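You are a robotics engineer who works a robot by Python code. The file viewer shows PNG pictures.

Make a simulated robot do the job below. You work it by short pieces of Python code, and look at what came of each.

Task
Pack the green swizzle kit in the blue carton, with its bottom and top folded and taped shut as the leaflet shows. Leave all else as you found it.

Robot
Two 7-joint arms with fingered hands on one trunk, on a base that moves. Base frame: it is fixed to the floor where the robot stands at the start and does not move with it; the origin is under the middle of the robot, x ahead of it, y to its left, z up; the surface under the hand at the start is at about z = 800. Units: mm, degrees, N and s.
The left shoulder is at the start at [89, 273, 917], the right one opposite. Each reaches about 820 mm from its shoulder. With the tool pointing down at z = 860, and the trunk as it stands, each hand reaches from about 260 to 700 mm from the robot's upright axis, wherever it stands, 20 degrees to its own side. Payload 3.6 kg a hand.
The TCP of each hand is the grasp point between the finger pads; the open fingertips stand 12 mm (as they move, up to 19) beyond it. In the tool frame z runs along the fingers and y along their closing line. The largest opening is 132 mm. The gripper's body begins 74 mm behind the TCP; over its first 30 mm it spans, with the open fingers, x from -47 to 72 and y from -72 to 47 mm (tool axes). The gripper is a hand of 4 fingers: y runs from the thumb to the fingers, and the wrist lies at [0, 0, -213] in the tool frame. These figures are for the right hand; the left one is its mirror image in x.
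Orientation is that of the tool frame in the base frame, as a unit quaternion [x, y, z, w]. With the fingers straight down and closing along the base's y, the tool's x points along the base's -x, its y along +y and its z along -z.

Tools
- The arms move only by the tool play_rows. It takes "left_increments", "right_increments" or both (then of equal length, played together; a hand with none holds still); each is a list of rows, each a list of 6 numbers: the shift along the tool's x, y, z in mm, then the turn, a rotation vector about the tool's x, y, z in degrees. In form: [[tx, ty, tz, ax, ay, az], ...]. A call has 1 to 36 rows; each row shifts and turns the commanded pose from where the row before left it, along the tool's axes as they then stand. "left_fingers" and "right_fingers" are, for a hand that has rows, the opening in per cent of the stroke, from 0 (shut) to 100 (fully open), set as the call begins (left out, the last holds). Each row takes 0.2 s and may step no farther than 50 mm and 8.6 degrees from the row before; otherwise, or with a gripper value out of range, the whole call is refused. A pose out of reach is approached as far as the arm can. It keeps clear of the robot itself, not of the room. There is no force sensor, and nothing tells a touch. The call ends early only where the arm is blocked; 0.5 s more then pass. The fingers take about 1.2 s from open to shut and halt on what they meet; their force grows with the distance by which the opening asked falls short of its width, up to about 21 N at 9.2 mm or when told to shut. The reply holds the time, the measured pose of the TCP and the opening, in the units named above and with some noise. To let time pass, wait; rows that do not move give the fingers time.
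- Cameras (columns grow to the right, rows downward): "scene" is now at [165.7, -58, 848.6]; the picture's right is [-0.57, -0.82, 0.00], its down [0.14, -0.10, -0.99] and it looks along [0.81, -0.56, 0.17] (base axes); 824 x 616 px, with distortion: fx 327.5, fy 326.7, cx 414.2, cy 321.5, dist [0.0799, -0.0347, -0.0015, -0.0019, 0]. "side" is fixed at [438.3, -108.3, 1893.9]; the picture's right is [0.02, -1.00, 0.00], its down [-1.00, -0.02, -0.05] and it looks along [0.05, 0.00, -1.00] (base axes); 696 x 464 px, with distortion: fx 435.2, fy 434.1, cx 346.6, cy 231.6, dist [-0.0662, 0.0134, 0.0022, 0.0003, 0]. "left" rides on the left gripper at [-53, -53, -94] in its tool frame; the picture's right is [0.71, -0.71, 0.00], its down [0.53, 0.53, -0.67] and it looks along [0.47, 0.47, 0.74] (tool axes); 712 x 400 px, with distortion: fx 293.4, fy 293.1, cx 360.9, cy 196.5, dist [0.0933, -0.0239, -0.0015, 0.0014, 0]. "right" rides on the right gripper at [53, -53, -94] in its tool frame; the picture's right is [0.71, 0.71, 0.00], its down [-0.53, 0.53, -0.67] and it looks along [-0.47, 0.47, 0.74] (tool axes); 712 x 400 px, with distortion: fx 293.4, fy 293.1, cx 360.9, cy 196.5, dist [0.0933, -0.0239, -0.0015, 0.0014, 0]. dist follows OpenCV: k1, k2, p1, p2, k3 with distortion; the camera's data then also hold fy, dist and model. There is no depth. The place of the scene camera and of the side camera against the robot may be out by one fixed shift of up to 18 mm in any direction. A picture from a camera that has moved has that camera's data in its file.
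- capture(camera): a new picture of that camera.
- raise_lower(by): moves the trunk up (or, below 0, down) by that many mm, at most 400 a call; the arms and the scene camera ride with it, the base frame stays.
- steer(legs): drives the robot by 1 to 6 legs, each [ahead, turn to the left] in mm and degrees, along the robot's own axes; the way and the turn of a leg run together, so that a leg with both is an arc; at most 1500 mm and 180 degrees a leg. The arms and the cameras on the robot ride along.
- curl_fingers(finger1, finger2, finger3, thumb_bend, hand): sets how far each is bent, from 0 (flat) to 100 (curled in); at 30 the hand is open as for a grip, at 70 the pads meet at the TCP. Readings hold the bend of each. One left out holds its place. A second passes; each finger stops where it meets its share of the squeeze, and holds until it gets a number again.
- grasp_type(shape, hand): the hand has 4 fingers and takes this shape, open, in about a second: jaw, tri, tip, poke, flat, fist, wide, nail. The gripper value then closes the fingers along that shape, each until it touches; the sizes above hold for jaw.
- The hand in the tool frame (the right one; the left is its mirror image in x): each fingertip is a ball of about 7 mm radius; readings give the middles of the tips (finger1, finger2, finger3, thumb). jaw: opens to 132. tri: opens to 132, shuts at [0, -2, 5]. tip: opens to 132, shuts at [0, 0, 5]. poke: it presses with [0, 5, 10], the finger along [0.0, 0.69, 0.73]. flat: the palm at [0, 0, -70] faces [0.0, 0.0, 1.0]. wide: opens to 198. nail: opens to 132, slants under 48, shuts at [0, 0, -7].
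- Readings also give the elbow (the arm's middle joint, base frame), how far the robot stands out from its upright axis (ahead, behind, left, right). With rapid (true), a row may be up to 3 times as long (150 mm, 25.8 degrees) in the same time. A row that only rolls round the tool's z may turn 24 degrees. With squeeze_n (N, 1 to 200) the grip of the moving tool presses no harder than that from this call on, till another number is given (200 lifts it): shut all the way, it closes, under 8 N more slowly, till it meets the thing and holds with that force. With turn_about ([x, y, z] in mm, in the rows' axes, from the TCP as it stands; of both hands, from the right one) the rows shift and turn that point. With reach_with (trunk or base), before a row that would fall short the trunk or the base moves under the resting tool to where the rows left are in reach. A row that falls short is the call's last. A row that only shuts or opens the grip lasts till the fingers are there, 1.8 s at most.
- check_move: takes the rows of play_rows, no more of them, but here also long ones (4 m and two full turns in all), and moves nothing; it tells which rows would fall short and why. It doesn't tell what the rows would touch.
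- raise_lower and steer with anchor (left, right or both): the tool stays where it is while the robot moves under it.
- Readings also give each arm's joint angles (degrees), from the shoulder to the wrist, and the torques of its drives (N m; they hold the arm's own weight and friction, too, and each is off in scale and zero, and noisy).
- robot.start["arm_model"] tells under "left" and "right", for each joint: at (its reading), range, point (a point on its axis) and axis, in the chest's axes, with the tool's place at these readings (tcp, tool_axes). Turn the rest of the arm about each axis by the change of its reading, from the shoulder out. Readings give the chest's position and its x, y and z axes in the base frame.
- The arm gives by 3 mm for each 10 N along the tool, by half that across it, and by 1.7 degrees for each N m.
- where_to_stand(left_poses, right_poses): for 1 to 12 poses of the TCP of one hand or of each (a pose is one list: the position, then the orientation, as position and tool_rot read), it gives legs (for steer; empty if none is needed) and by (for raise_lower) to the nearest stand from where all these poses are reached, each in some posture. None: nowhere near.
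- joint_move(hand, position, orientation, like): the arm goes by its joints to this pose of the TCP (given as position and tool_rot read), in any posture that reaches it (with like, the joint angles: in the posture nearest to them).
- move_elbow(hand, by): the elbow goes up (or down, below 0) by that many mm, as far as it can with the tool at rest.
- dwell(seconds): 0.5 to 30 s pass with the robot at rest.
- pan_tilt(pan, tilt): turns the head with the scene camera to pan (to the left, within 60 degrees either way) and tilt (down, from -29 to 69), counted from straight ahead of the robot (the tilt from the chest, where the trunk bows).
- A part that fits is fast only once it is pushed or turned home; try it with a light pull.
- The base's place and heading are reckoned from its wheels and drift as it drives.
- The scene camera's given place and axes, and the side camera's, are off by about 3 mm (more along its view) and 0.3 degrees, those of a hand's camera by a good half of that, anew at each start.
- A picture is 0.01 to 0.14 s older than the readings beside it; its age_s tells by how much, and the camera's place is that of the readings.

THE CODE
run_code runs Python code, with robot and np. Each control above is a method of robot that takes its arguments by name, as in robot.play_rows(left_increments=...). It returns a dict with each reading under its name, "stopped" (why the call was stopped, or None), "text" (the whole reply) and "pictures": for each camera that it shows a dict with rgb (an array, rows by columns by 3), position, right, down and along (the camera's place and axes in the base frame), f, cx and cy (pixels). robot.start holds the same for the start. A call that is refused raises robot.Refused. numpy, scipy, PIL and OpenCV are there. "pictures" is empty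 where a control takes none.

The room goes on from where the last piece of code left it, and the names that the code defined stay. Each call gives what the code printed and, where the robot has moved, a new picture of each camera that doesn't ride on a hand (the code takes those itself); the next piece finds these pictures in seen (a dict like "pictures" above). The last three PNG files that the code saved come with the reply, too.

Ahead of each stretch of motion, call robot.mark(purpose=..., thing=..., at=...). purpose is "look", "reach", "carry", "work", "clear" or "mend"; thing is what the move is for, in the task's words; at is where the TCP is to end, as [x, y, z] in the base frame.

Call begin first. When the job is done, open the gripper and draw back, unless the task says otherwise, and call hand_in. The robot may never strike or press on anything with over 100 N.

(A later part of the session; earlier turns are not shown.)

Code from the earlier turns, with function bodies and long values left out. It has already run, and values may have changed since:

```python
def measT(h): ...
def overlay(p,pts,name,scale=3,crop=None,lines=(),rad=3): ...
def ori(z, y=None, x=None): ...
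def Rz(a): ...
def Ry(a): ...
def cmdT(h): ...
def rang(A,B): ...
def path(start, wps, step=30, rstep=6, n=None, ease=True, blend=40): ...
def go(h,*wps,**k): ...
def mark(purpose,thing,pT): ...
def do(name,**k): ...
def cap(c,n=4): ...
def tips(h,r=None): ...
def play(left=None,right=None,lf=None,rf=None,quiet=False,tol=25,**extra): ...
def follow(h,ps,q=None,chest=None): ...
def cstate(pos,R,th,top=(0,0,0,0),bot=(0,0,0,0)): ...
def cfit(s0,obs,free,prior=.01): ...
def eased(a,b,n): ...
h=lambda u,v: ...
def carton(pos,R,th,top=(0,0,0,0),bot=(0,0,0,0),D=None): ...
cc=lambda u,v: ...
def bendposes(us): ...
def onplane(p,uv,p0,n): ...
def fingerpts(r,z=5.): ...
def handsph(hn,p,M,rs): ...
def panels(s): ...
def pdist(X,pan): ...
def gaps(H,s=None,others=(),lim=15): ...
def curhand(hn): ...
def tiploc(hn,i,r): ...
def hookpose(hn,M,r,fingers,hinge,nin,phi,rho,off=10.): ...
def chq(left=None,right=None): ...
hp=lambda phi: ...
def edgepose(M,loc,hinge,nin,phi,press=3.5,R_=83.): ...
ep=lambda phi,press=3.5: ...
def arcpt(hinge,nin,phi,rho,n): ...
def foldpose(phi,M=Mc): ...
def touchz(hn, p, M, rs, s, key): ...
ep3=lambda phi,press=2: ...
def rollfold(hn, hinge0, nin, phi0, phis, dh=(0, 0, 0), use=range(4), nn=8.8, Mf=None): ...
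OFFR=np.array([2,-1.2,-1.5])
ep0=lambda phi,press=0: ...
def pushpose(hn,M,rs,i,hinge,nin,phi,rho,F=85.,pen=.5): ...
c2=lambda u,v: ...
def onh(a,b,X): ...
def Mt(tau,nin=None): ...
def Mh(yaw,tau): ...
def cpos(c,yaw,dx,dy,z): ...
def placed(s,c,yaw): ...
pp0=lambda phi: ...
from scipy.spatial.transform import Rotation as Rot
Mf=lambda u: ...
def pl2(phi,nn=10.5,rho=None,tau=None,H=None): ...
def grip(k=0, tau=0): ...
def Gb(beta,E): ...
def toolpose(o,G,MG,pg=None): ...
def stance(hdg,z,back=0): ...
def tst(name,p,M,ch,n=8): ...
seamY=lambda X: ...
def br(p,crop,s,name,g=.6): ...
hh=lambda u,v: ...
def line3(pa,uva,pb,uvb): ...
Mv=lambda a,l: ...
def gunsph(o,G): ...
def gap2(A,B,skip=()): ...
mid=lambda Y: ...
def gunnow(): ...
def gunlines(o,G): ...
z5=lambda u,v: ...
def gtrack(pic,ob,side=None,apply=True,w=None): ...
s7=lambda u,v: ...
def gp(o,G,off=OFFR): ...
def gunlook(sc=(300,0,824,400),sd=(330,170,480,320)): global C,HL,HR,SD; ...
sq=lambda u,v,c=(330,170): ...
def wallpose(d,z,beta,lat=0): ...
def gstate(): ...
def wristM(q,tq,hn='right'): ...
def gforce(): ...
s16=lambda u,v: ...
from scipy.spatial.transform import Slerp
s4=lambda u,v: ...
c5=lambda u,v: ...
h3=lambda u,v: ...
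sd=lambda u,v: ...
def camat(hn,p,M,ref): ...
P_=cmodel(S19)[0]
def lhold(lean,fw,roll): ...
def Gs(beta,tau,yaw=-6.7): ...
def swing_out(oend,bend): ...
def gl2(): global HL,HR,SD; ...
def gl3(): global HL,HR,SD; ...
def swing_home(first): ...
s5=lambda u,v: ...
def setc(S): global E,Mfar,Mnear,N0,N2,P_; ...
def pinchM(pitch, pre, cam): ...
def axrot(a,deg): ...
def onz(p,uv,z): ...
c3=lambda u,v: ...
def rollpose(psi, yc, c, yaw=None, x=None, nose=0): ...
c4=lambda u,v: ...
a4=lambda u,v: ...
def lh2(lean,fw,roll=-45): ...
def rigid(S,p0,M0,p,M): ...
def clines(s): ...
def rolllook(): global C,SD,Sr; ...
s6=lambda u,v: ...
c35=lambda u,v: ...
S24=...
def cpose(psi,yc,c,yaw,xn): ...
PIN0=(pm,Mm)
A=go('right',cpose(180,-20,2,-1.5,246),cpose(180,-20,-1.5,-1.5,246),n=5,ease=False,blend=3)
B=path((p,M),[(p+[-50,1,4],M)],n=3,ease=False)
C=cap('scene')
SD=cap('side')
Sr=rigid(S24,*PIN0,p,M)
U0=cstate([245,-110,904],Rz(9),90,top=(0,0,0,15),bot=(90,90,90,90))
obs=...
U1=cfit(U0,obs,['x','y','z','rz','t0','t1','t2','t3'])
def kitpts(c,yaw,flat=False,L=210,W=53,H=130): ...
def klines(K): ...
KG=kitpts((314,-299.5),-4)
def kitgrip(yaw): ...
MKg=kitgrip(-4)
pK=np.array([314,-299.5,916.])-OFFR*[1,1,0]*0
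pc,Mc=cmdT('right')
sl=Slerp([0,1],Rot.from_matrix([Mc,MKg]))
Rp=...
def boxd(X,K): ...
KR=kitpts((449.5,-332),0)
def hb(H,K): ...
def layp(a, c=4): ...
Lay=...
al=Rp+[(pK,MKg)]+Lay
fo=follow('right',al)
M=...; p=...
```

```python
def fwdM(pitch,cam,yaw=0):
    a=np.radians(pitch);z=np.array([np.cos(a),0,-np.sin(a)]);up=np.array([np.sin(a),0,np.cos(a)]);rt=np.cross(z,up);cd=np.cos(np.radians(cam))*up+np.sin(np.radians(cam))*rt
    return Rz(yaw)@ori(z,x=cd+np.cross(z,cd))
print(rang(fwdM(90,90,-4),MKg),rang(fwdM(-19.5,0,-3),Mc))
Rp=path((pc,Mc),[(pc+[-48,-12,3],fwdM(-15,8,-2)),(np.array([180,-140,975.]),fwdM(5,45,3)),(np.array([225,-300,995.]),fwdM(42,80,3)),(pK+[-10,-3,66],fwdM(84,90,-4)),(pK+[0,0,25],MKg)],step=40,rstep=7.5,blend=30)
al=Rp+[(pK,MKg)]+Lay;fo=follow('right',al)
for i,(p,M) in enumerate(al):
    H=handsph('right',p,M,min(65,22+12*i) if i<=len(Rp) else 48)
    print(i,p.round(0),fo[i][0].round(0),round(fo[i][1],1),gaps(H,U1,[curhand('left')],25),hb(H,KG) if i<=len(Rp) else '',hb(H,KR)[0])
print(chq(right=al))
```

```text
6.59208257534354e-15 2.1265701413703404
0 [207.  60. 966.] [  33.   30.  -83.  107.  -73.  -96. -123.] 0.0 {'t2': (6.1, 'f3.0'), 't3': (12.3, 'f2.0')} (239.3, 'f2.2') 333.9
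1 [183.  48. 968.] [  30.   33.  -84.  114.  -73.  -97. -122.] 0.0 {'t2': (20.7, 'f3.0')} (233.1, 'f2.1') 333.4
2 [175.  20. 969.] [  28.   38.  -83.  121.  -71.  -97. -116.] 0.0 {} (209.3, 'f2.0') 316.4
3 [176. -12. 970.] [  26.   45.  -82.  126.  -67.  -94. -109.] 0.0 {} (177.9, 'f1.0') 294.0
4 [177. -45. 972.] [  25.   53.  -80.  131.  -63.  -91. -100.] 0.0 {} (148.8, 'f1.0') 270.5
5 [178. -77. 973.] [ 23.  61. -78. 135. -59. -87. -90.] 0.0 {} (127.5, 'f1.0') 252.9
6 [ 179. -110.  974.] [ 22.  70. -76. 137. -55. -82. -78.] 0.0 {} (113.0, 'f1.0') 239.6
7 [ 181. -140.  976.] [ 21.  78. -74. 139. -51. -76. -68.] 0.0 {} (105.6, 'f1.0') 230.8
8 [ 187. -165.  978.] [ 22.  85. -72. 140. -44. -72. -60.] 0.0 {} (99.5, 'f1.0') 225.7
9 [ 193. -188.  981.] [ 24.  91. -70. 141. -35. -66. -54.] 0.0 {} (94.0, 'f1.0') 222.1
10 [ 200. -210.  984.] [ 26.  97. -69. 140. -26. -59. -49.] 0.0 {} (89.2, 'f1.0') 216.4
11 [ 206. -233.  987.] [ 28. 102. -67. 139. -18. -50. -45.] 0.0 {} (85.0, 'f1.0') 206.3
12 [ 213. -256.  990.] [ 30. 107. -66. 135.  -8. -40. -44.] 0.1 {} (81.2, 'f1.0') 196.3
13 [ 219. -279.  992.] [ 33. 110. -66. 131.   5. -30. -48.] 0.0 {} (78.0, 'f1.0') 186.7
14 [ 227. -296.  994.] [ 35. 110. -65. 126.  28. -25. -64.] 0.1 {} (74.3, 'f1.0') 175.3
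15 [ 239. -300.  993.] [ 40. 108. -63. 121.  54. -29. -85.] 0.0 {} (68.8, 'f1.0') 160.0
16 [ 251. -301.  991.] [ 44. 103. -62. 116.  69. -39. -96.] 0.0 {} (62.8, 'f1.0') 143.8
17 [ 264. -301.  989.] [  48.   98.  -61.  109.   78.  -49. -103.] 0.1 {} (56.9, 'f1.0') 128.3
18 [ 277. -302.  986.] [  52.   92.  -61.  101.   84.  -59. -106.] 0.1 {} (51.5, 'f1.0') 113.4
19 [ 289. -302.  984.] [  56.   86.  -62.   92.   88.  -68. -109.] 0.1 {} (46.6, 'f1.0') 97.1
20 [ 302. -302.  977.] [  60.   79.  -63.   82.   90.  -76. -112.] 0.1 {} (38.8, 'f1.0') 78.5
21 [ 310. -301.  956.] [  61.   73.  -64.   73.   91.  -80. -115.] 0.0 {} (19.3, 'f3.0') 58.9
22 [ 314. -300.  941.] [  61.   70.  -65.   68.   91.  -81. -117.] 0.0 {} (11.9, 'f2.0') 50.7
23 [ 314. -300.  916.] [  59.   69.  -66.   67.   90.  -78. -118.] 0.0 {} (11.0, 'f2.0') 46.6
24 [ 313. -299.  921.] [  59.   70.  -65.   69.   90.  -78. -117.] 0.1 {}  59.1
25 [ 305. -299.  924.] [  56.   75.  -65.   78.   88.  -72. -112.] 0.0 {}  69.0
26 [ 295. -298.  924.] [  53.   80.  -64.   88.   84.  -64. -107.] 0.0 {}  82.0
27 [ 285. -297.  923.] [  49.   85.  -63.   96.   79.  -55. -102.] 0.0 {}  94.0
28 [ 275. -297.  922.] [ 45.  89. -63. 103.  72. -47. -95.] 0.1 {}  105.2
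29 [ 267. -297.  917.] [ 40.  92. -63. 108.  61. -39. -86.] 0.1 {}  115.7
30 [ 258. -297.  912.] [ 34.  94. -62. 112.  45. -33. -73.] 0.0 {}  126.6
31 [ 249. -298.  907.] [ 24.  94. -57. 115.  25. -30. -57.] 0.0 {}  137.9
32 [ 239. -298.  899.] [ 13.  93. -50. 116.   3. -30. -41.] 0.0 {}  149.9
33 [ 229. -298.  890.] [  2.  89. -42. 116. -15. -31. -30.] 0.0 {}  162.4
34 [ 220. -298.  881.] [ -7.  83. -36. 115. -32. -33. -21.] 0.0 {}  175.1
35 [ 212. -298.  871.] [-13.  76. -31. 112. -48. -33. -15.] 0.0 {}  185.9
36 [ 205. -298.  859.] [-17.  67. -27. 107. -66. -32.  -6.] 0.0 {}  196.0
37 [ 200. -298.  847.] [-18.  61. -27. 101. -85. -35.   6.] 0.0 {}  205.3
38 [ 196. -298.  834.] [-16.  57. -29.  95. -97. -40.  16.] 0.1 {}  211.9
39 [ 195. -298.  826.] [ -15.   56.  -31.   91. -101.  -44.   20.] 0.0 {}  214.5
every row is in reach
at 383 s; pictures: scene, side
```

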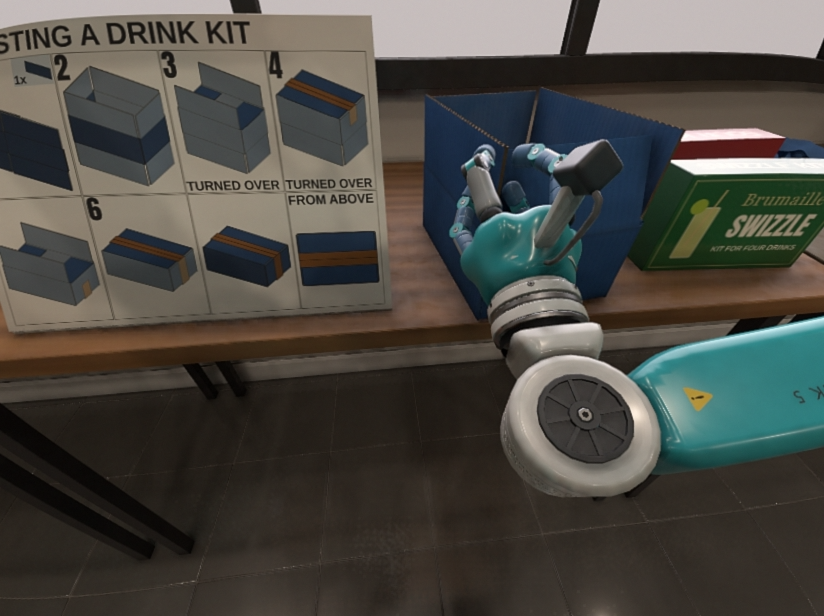

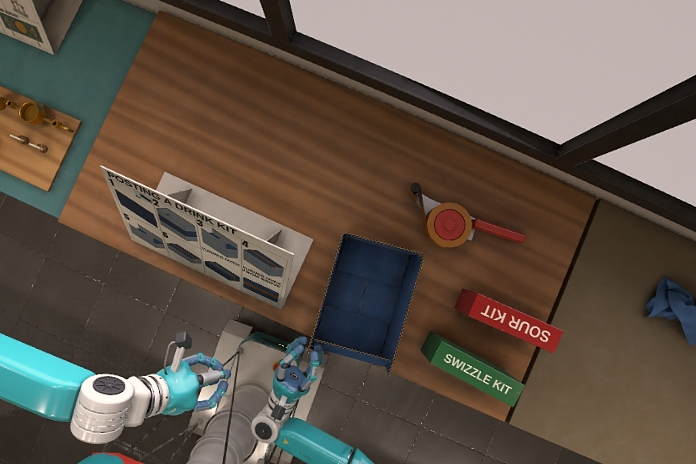

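```python
mark('reach','green swizzle kit',pK)
play(right=Rp,rf=88)
HR=cap('right');SD=cap('side');C=cap('scene')
overlay(HR,tips('right'),'a.png',2,lines=klines(KG))
overlay(SD,[],'b.png',6,(270,180,470,380),lines=[[P_[k] for k in('t2a','t2b')],[P_['t3a'],P_['t3b']],[P_['t0a'],P_['t0b']]])
```

```text
t 387.9 stopped None []
right T [ 314.5 -299.4  942.8] x [-0.75, -0.66, 0.0] y [-0.66, 0.75, 0.0] z [-0.01, 0.0, -1.0] w 114.4 jaw [35.0, 35.0, 35.0, 35.0]
   err [0.5 0.1 1.8] [0.1 0.3 0.2] q [61.0, 70.2, -64.2, 68.0, 90.5, -81.6, -117.2] elb [  31.  -340.5 1199.8] leaf 464 tq [12.74, 9.13, 4.98, 0.55, -0.13, 0.09, 0.01]
chest [-230.5  172.6 1207.2] heading 3.9
at 388 s; pictures: scene, side, a.png, b.png
```

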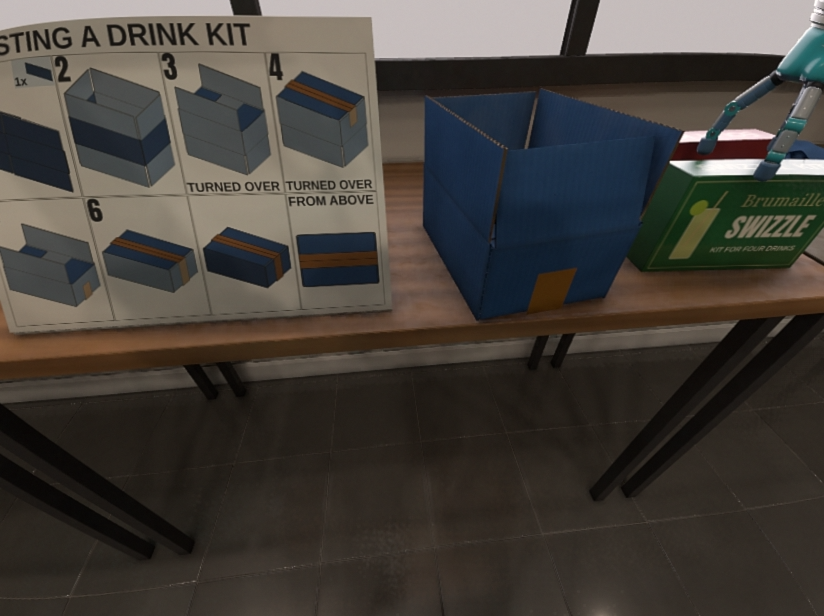

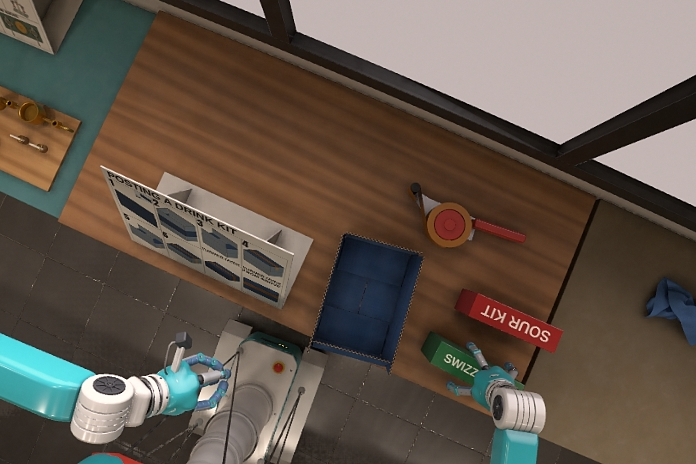

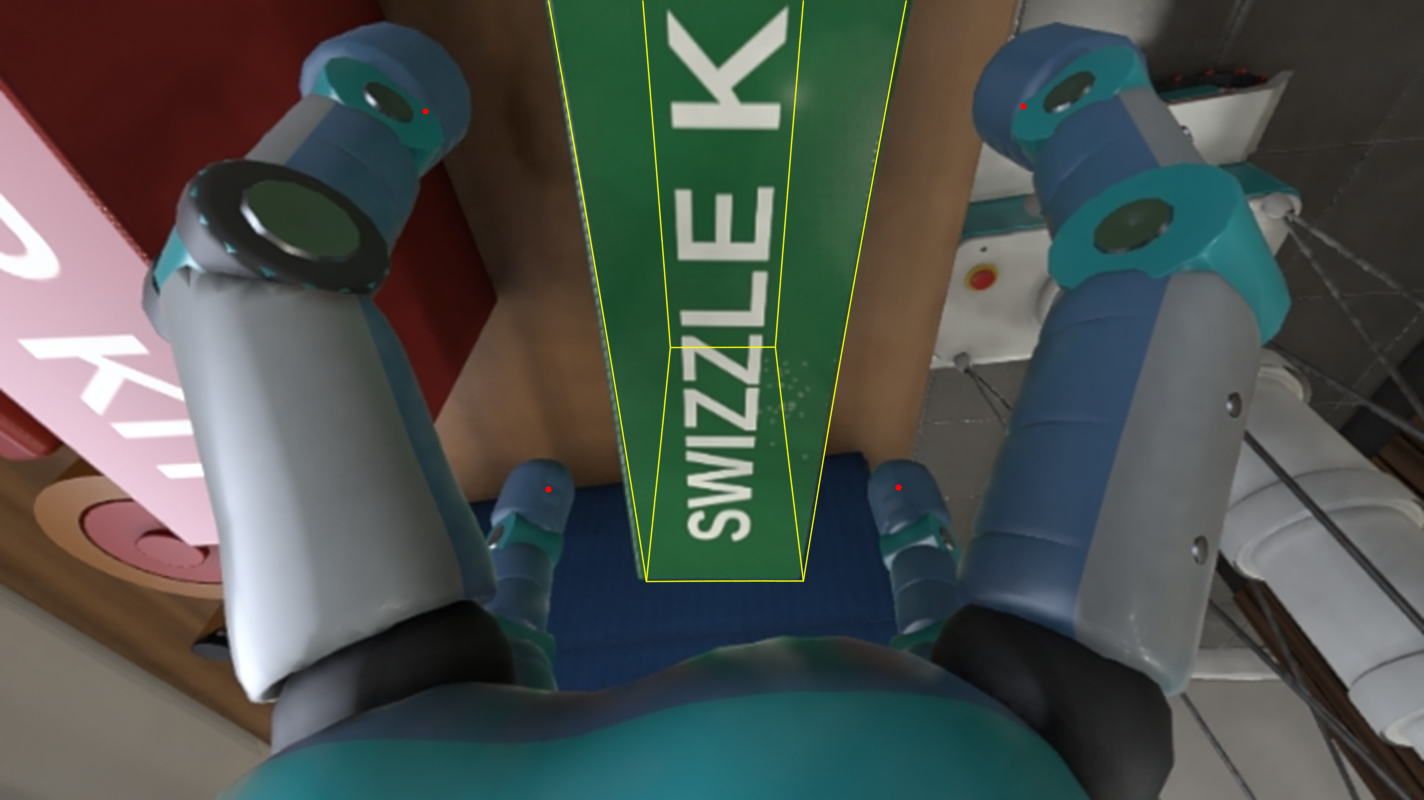

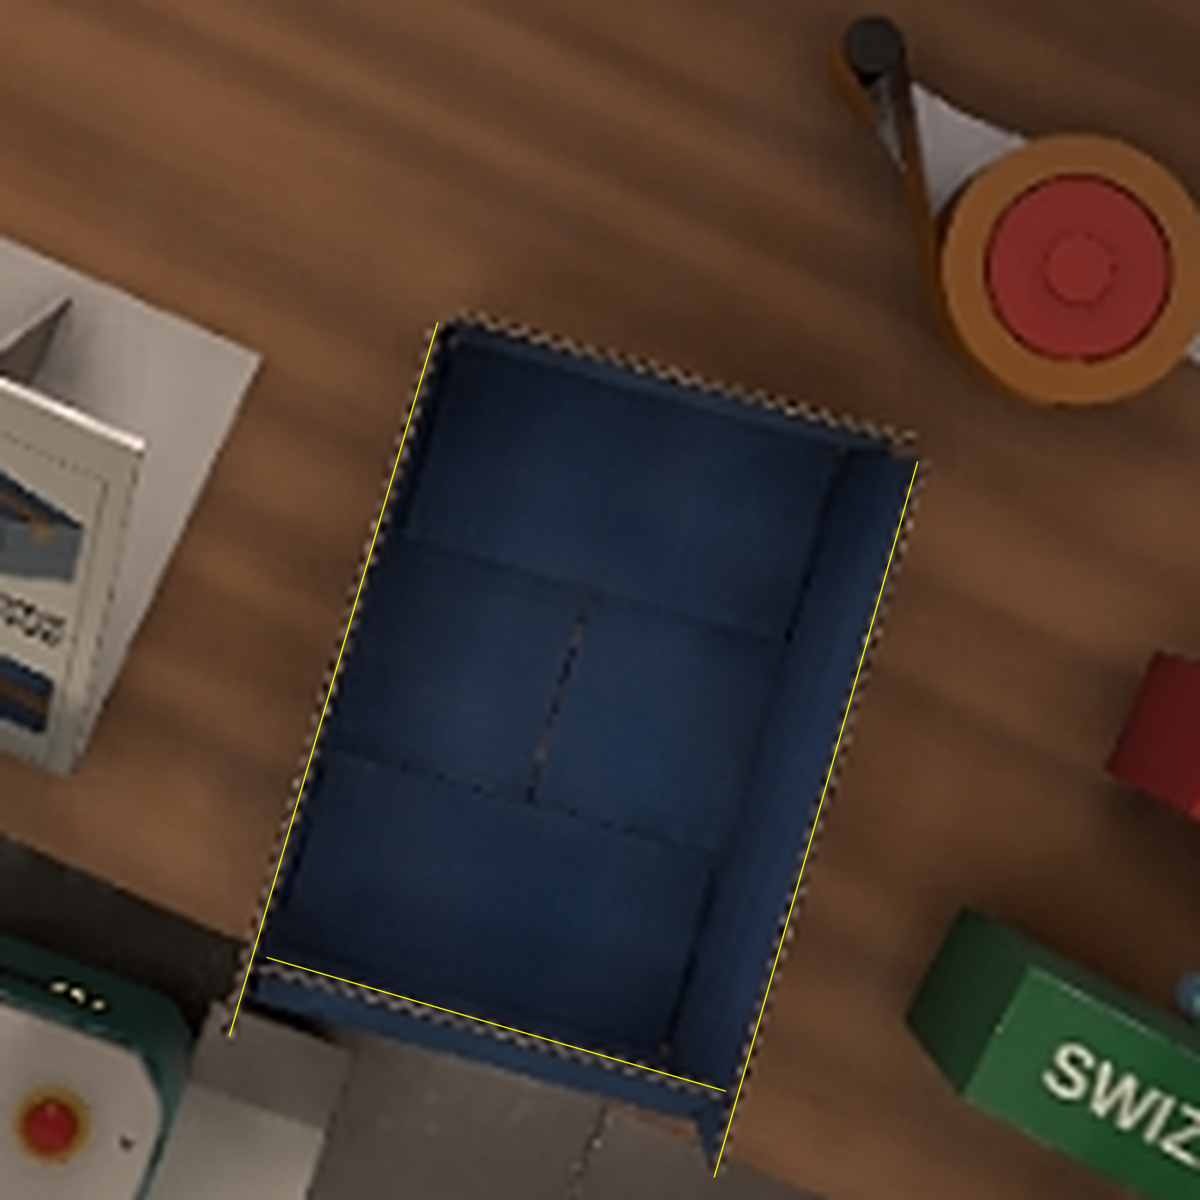

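```python
print(onz(HR,(1015/2,30/2),800),onz(HR,(912/2,450/2),800))
mark('reach','green swizzle kit',pK)
play(right=go('right',(pK+[0.5,0,-1],MKg),n=3,ease=False),quiet=True)
play(right=[cmdT('right')],rf=0)
Lay=path(cmdT('right'),[(pK+[1,0,6],MKg)]+[layp(a,6) for a in(10,25,45,65,80)]+[layp(88,5)],step=22,rstep=6,blend=10)
ck=chq(right=Lay);print(ck);assert ck.startswith('every')
mark('carry','green swizzle kit',layp(90,0)[0])
play(right=Lay)
HR=cap('right');SD=cap('side');C=cap('scene')
KF=kitpts((246,-297.6),0,True)
overlay(HR,tips('right'),'a.png',2,lines=klines(KF))
overlay(SD,[],'b.png',7,(390,300,560,450),lines=klines(KF))
overlay(C,[],'c.png',5,(600,150,824,350),lines=klines(KF))
```

```text
[ 213.3 -320.4  800. ] [ 215.2 -109.6  800. ]
t 391.5 stopped None []
right T [ 314.  -299.7  915.2] x [-0.76, -0.66, 0.0] y [-0.66, 0.76, 0.0] z [-0.0, -0.0, -1.0] w 73.1 jaw [47.0, 47.0, 48.0, 48.0]
   err [-0.5 -0.2  0.2] [-0.1  0.1 -0.1] q [58.7, 68.4, -64.4, 66.5, 89.4, -78.9, -117.6] elb [  33.5 -338.1 1183.9] leaf 463 tq [13.13, 8.18, 5.34, 0.06, 0.01, 0.06, -0.09]
chest [-230.6  172.7 1207.2] heading 3.9
every row is in reach
t 395.5 stopped None []
right T [ 195.4 -298.7  835.8] x [-0.03, -0.7, -0.71] y [-0.03, 0.71, -0.7] z [1.0, -0.0, -0.04] w 72.6 jaw [47.0, 47.0, 48.0, 48.0]
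   err [-0.6 -1.1  0.3] [ 0.2  0.5 -0.1] q [-16.1, 57.8, -29.5, 95.4, -95.8, -40.7, 15.0] elb [-226.6 -367.  1035.8] leaf 480 tq [3.21, 11.07, 6.5, 4.89, -0.7, -1.82, -0.03]
chest [-228.8  171.2 1208.3] heading 3.9
at 396 s; pictures: scene, side, a.png, b.png, c.png
```

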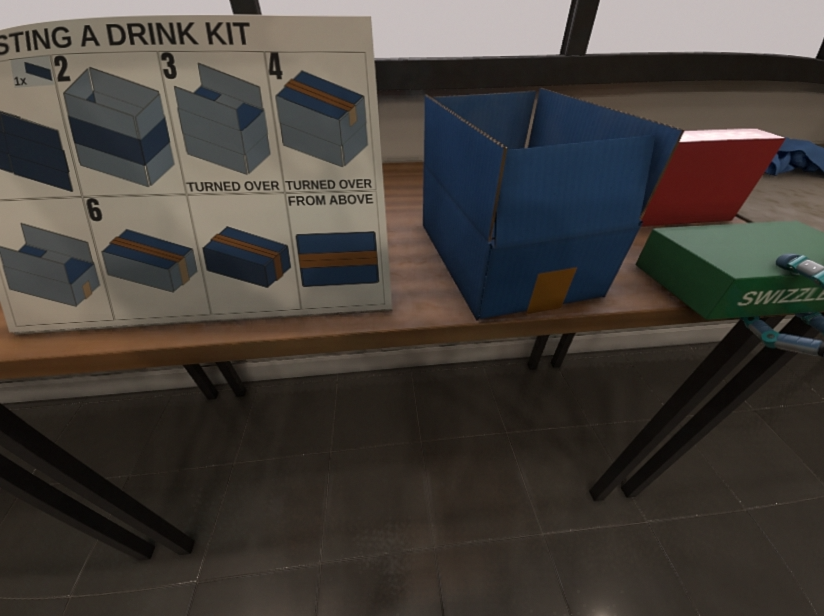

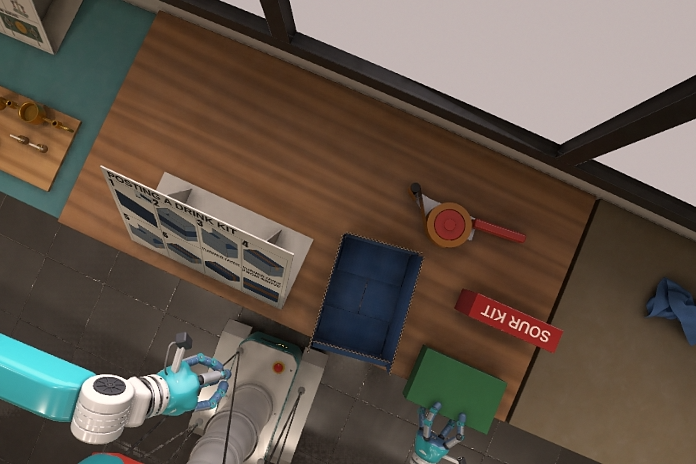

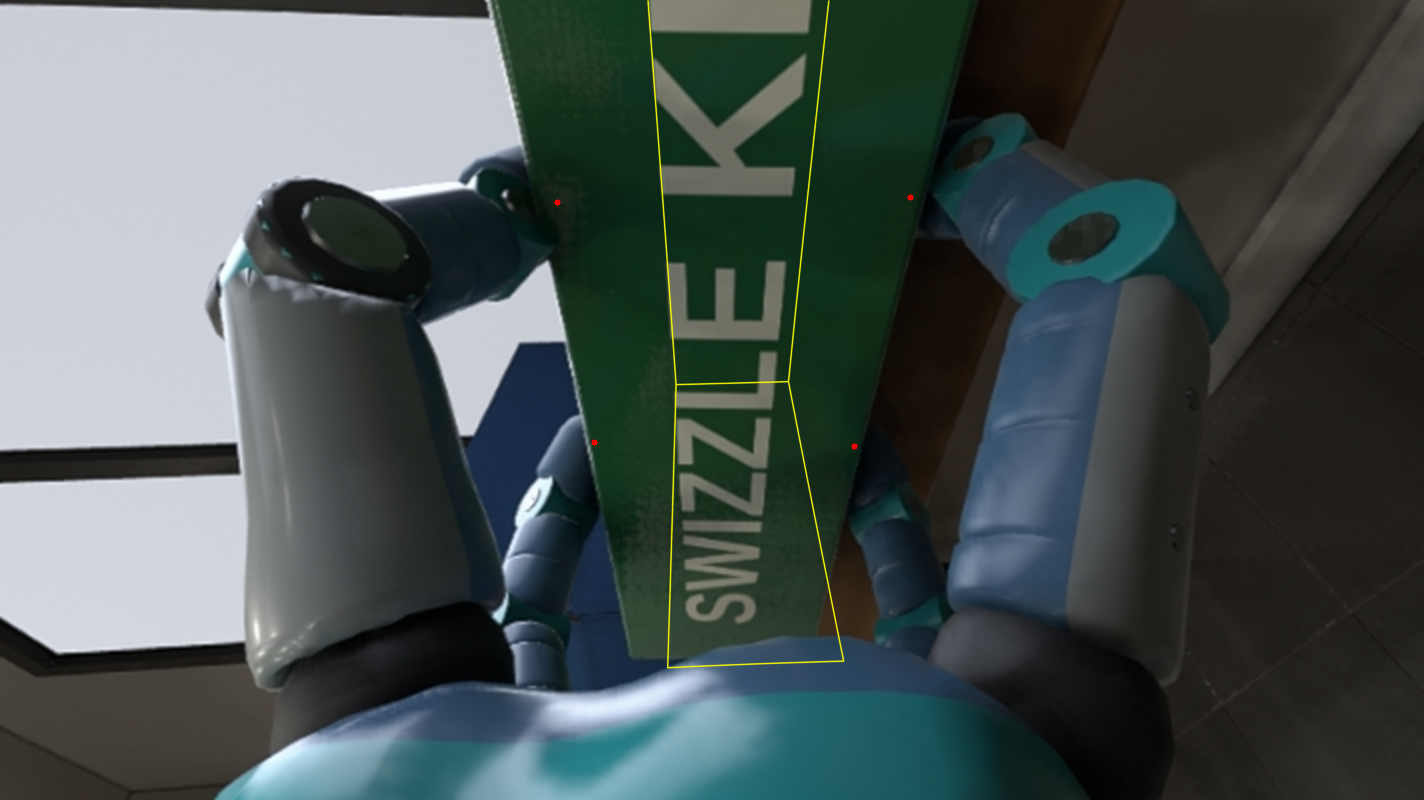

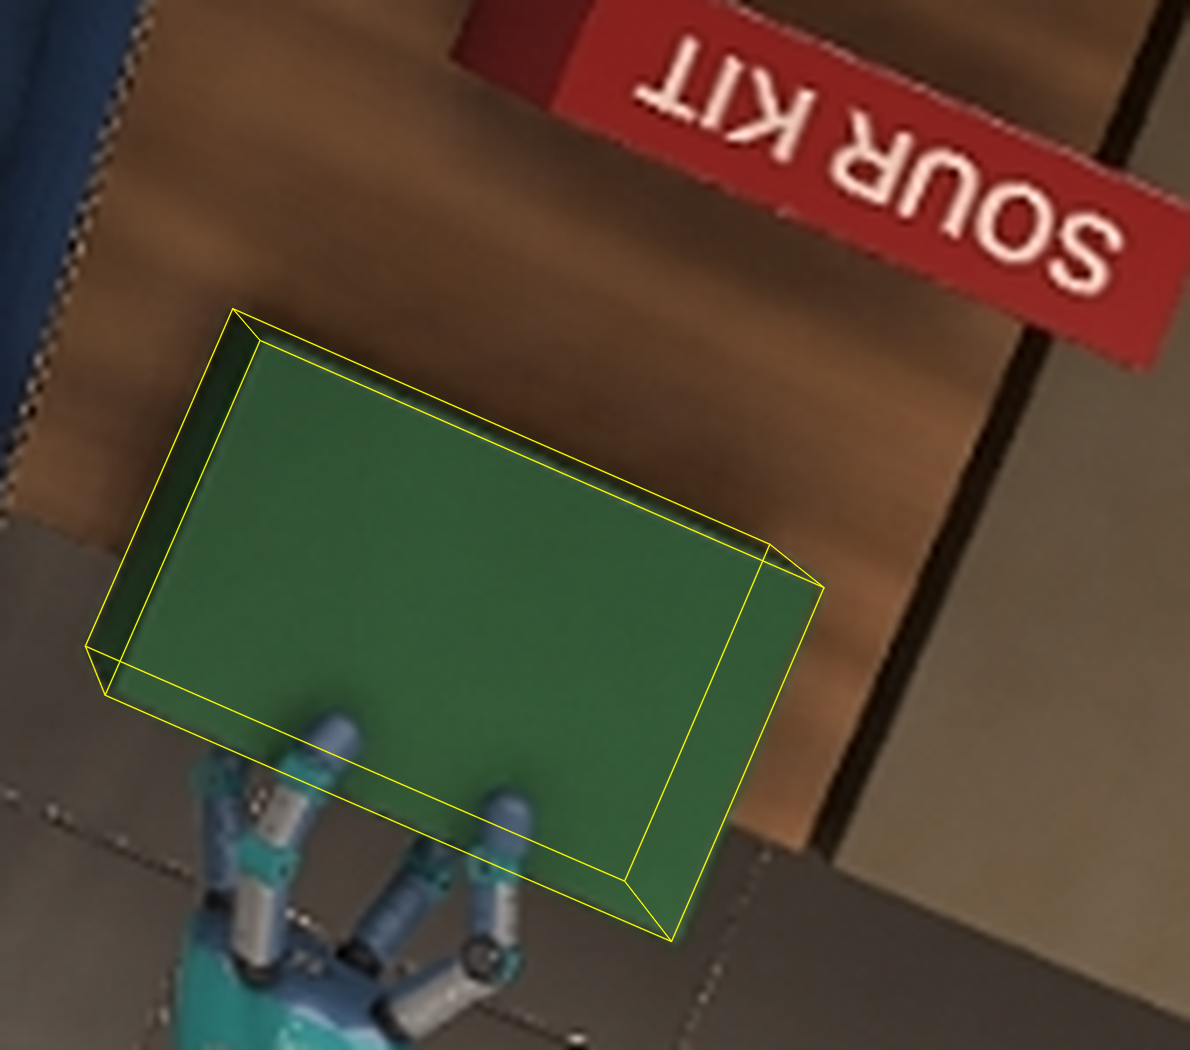

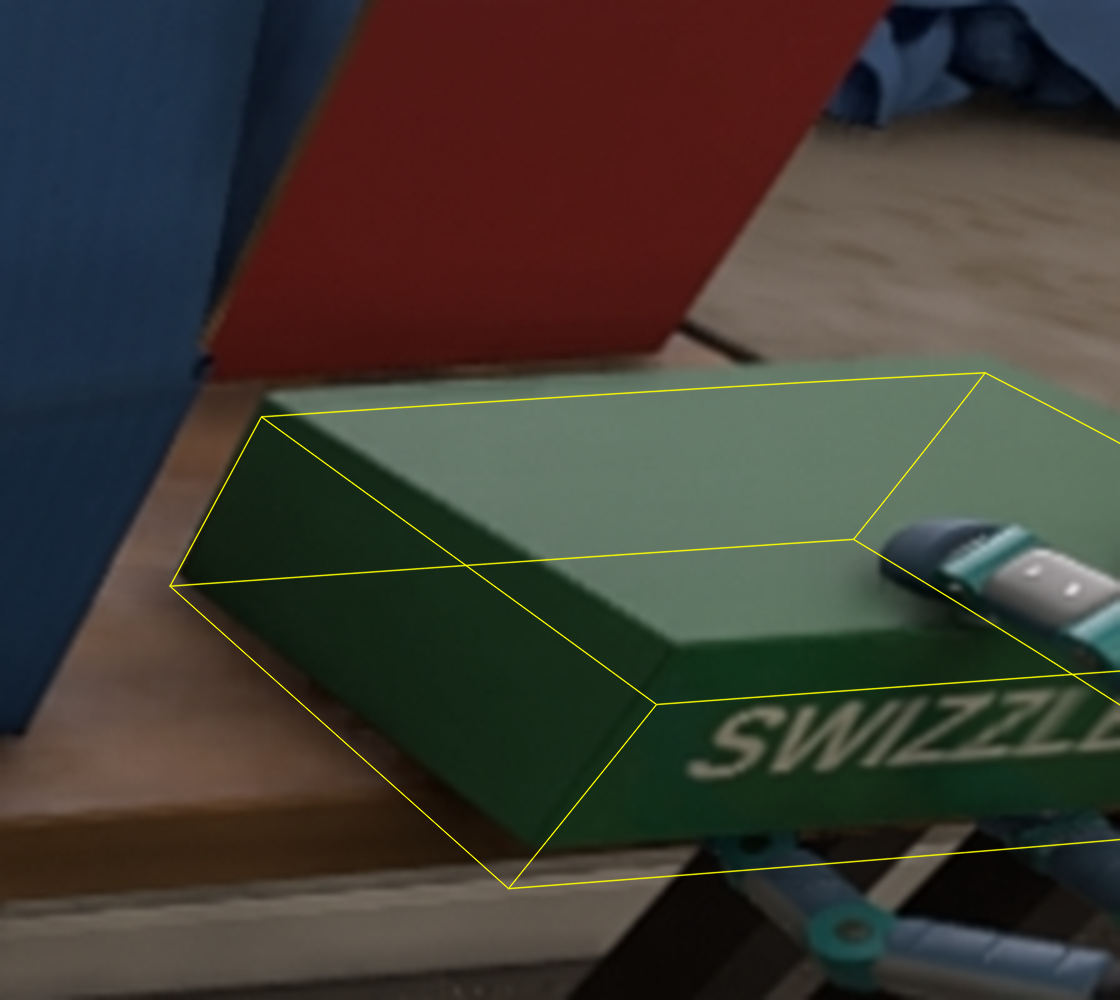

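```python
p,M=layp(90,0);p=p+[1.5,0,-.3]
mark('carry','green swizzle kit',p)
play(right=go('right',(p,M),n=3,ease=False))
mark('reach','green swizzle kit',[247,-298,885])
play(right=[(p,M)],rf=84)
MW=ori([0,0,-1],y=[-1,0,0]);pW=np.array([247,-298.5,844.])
Rp=path((p,M),[(p+[-42,0,0],M),(np.array([150,-300,900.]),fwdM(28,80)),(np.array([215,-300,935.]),fwdM(68,60)),(pW+[0,0,48],MW)],step=34,rstep=7.2,blend=22)
fo=follow('right',Rp)
for (p_,M_),f in zip(Rp,fo): print(p_.round(0),f[0].round(0),round(f[1],1),hb(handsph('right',p_,M_,63),KF))
ck=chq(right=Rp);print(ck)
SD=cap('side');overlay(SD,[],'b.png',7,(390,300,560,450),lines=klines(KF))
```

```text
t 396.6 stopped None []
right T [ 196.2 -299.1  828.5] x [0.0, -0.71, -0.7] y [0.0, 0.7, -0.71] z [1.0, -0.0, 0.0] w 72.6 jaw [47.0, 47.0, 48.0, 48.0]
   err [-0.3 -1.5  2.3] [-0.2 -0.2 -0.2] q [-14.3, 56.0, -31.6, 91.3, -100.5, -44.1, 18.9] elb [-219.8 -359.7 1025.2] leaf 479 tq [2.5, 9.06, 4.78, 3.67, -0.2, -0.94, 0.15]
chest [-229.2  171.5 1208.4] heading 3.9
t 398.2 stopped None []
right T [ 196.4 -299.   827.5] x [-0.0, -0.7, -0.71] y [0.01, 0.71, -0.7] z [1.0, -0.01, 0.0] w 111.4 jaw [36.0, 36.0, 36.0, 36.0]
   err [-0.1 -1.4  1.3] [ 0.3 -0.2 -0.3] q [-14.3, 56.0, -31.7, 91.1, -100.6, -44.2, 19.5] elb [-223.5 -360.  1023.9] leaf 479 tq [1.05, 9.35, 4.02, 2.89, -0.25, -0.54, -0.08]
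chest [-232.   171.6 1208.8] heading 3.9
[ 183. -298.  826.] [ -16.   56.  -32.   92. -101.  -45.   20.] 0.2 (9.2, 'f3.0')
[ 161. -298.  829.] [ -20.   58.  -31.   95. -100.  -46.   18.] 0.0 (13.6, 'f1.0')
[ 153. -298.  844.] [-24.  62. -27. 103. -92. -40.   9.] 0.1 (18.7, 'f1.0')
[ 152. -299.  861.] [-28.  67. -22. 111. -76. -34.  -5.] 0.0 (24.1, 'f1.0')
[ 151. -299.  879.] [-30.  75. -20. 118. -58. -33. -17.] 0.0 (29.3, 'f1.0')
[ 151. -300.  895.] [-29.  86. -21. 123. -42. -35. -24.] 0.0 (33.5, 'f1.0')
[ 158. -300.  904.] [-25.  95. -24. 125. -29. -34. -29.] 0.1 (33.0, 'f1.0')
[ 169. -300.  910.] [-16. 101. -29. 125. -14. -29. -39.] 0.0 (31.3, 'f1.0')
[ 179. -300.  916.] [ -4. 104. -37. 124.   8. -26. -58.] 0.1 (33.6, 'f1.0')
[ 189. -300.  921.] [  9. 104. -44. 123.  35. -27. -85.] 0.0 (37.0, 'f2.0')
[ 200. -300.  927.] [  19.  102.  -48.  119.   58.  -33. -107.] 0.1 (40.4, 'f2.0')
[ 210. -300.  932.] [  25.   99.  -48.  115.   71.  -43. -122.] 0.0 (45.9, 'f2.0')
[ 219. -300.  929.] [  30.   94.  -48.  110.   77.  -53. -132.] 0.1 (45.9, 'f2.0')
[ 228. -299.  918.] [  35.   88.  -50.  103.   81.  -61. -141.] 0.0 (39.0, 'f2.0')
[ 236. -299.  906.] [  39.   83.  -51.   96.   83.  -68. -149.] 0.0 (32.4, 'f2.0')
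[ 244. -299.  897.] [  42.   78.  -53.   89.   84.  -74. -155.] 0.0 (27.5, 'f2.0')
[ 247. -298.  892.] [  44.   76.  -54.   85.   85.  -77. -158.] 0.0 (25.5, 'f1.0')
every row is in reach
at 398 s; pictures: scene, side, b.png
```

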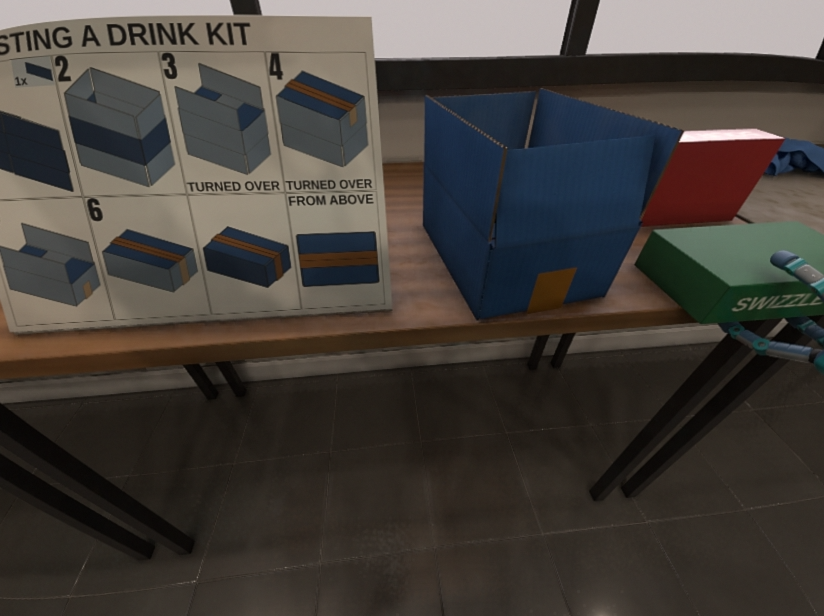

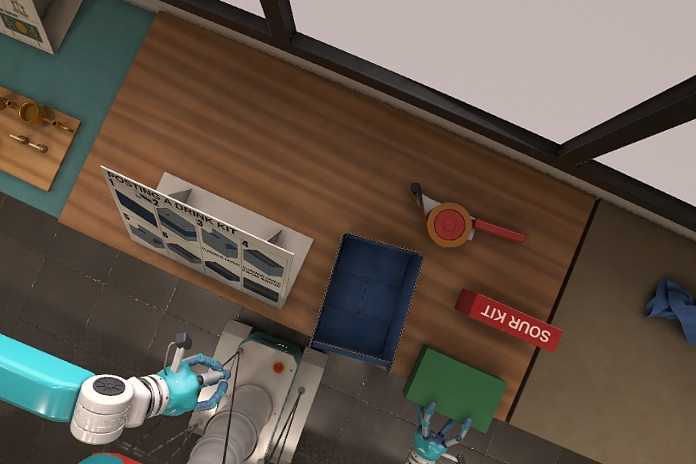

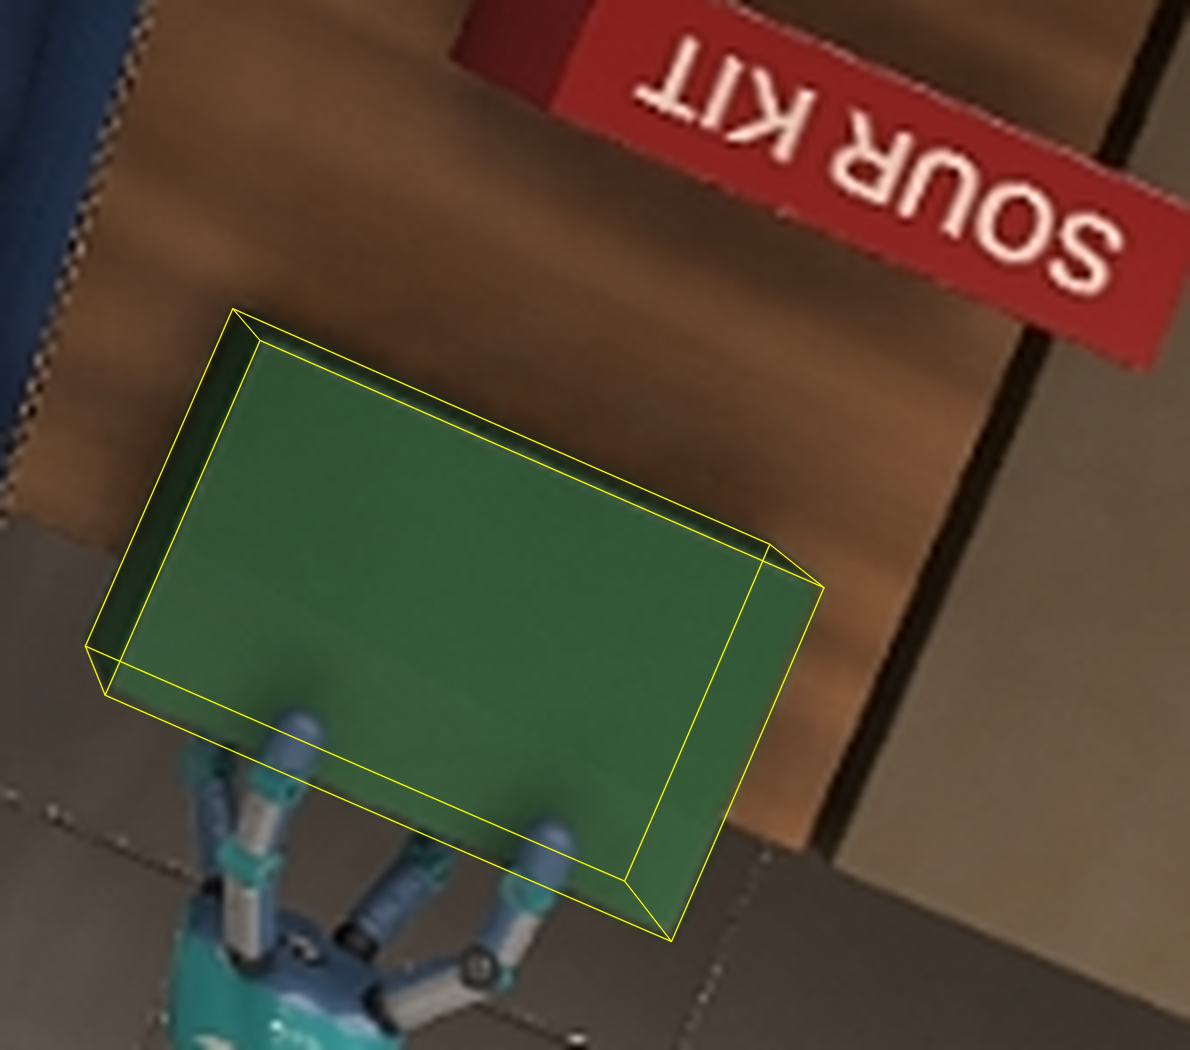

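```python
play(right=Rp,rf=100)
r=do('curl_fingers',finger1=12,finger2=22,finger3=12,thumb_bend=22,hand='right');print(r['right_fingertips'],r['right_bend'])
HR=cap('right');SD=cap('side');C=cap('scene')
overlay(HR,tips('right'),'a.png',2,lines=klines(KF))
overlay(SD,tips('right'),'b.png',7,(390,300,560,450),lines=klines(KF))
```

```text
t 402.1 stopped None []
right T [ 246.3 -298.4  891.9] x [-0.0, -1.0, -0.0] y [-1.0, 0.0, 0.0] z [-0.0, 0.0, -1.0] w 131.4 jaw [30.0, 30.0, 30.0, 30.0]
   err [-0.7  0.1 -0.1] [ 0.   0.3 -0. ] q [42.4, 75.9, -51.5, 85.9, 83.9, -78.1, -158.3] elb [ -25.  -373.8 1170.5] leaf 468 tq [9.52, 10.83, 5.56, 0.85, -0.13, 0.17, 0.0]
chest [-231.6  171.6 1208.9] heading 3.9
[[89.8, -0.3, -4.6], [-0.2, 79.8, 1.1], [-91.3, -0.4, -4.3], [0.2, -81.6, 1.5]] [13.0, 22.0, 13.0, 7.0]
at 403 s; pictures: scene, side, a.png, b.png
```

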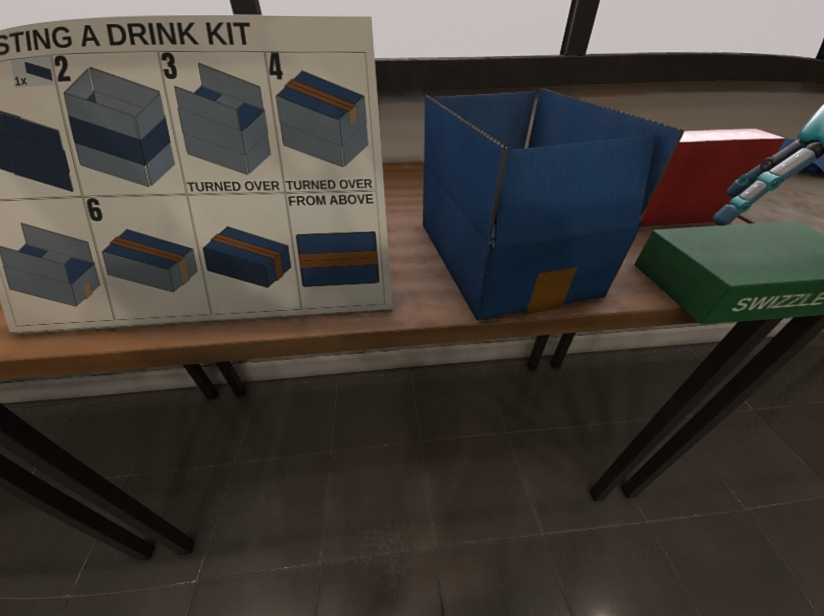

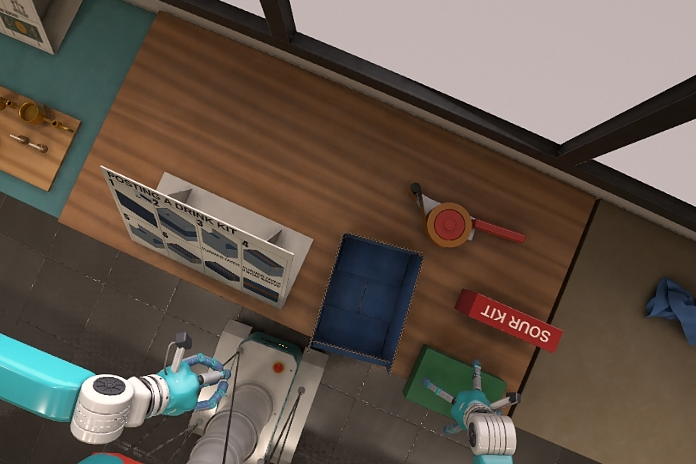

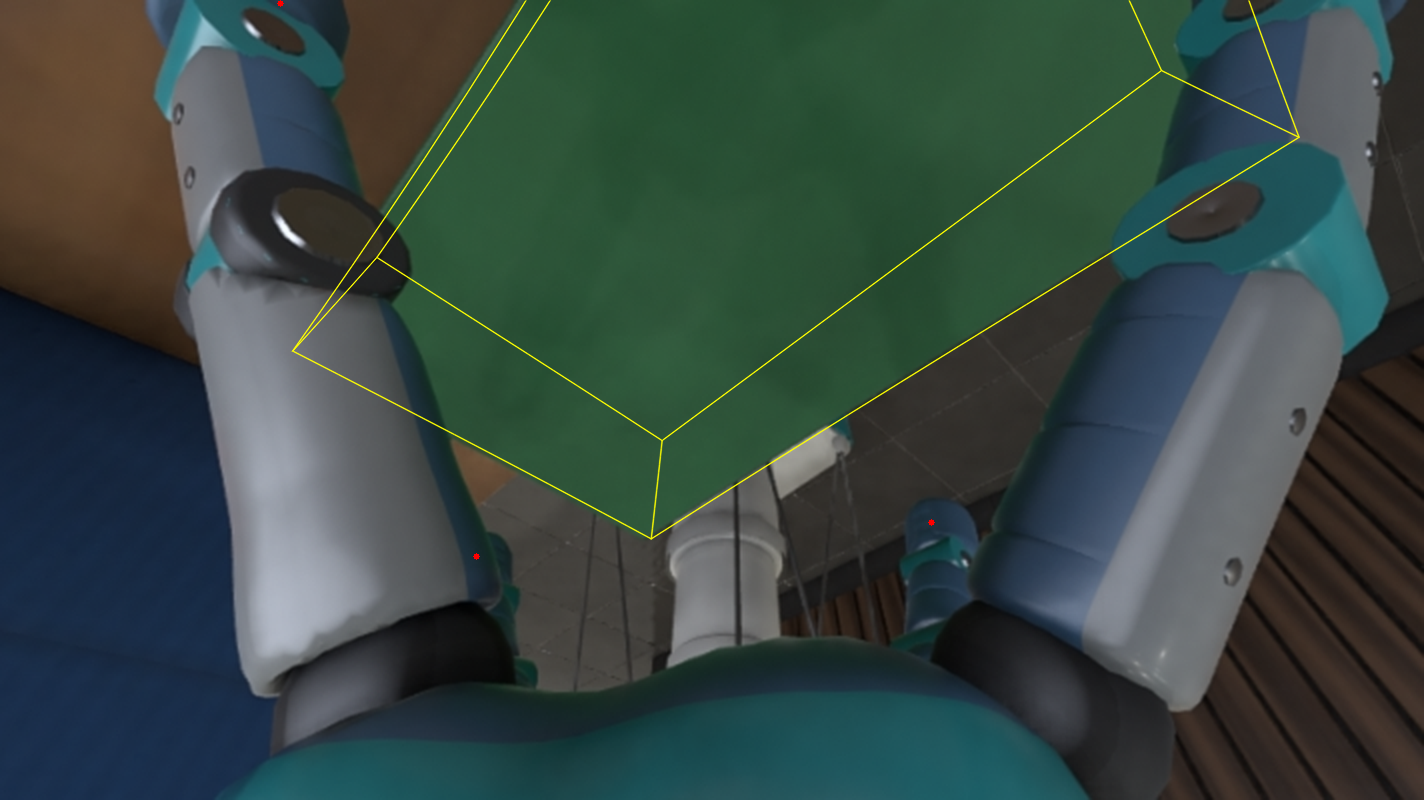

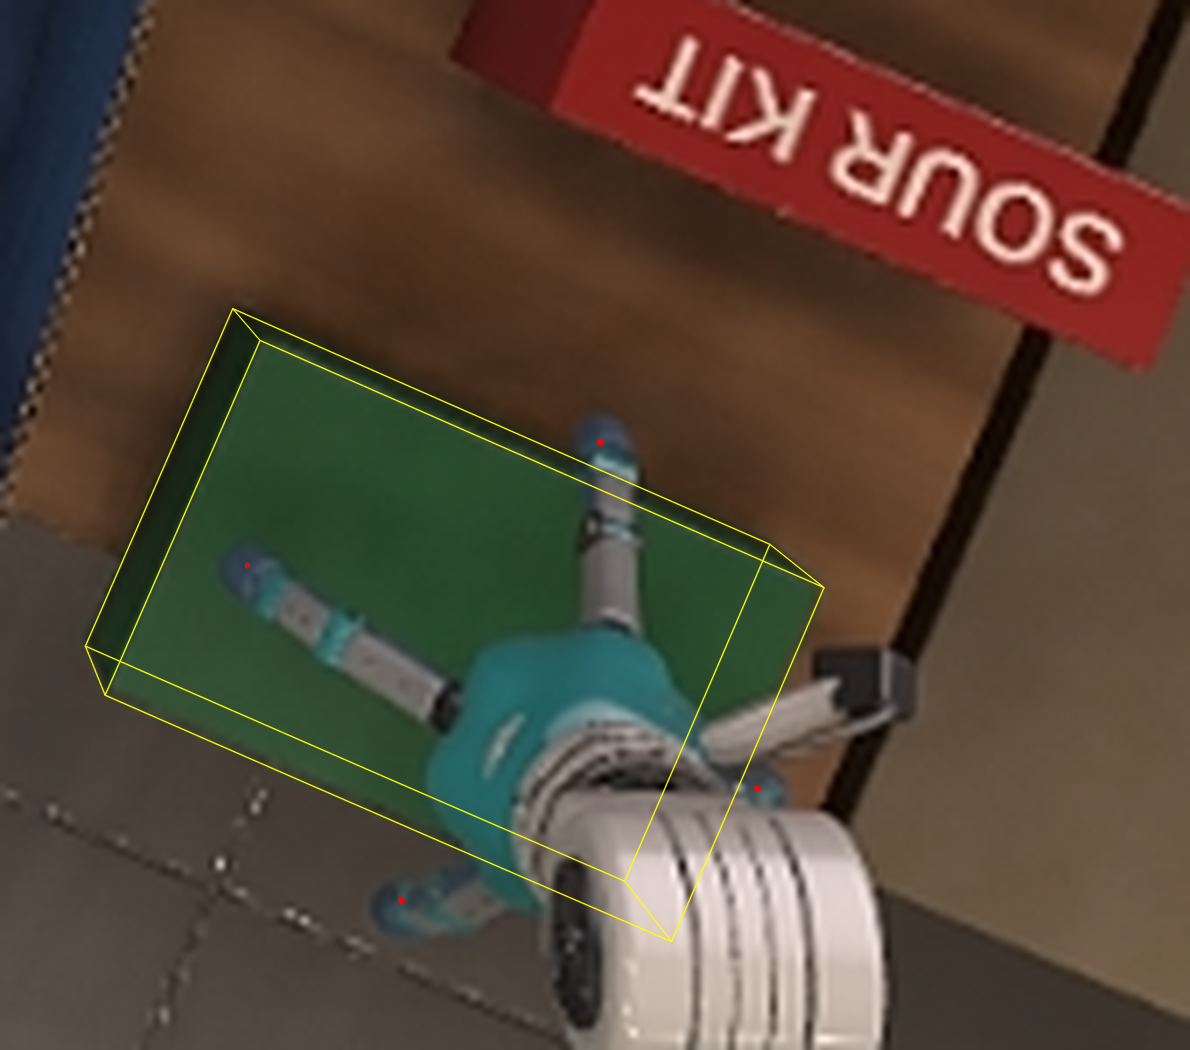

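```python
p,M=measT('right')
def toolpt(uv,which,off):
    n=M[:,1] if which=='f1' else M[:,0];p0=p+n*(-off if which=='f1' else off)
    X=M.T@(onplane(HR,np.array(uv,float)/2,p0,n)-p);return np.array([X[0] if which=='f1' else -X[1],X[2]]).round(1)
for nm,w,pip,dip in(('41.5','f1',(1068,240),(952,168)),('41.5','th',(355,232),(523,207)),('44','f1',(1083,235),(973,152)),('64','f1',(1135,225),(1068,92)),('64','th',(302,218),(388,101)),('81.6','th',(328,225),(274,31)),('90','f1',(1215,211),(1250,5))):
    print(nm,w,[ (toolpt(pip,w,o).tolist(),toolpt(dip,w,o-1.5).tolist()) for o in(9,11)])
br(C,(690,90,824,260),8,'c.png',.7)
```

```text
41.5 f1 [([57.1, -40.9], [52.9, -12.6]), ([56.9, -43.3], [52.9, -16.2])]
41.5 th [([57.6, -40.1], [45.9, -13.6]), ([57.3, -42.5], [46.2, -17.1])]
44 f1 [([58.2, -41.5], [55.8, -12.7]), ([58.0, -43.9], [55.7, -16.4])]
64 f1 [([61.3, -44.1], [66.7, -15.8]), ([61.0, -46.5], [66.1, -19.3])]
64 th [([61.0, -42.5], [64.6, -13.7]), ([60.6, -44.8], [64.0, -17.2])]
81.6 th [([59.4, -41.4], [75.3, -17.1]), ([59.0, -43.7], [74.3, -20.5])]
90 f1 [([65.3, -47.8], [79.9, -24.2]), ([64.8, -49.9], [78.7, -27.3])]
at 403 s; pictures: c.png
```

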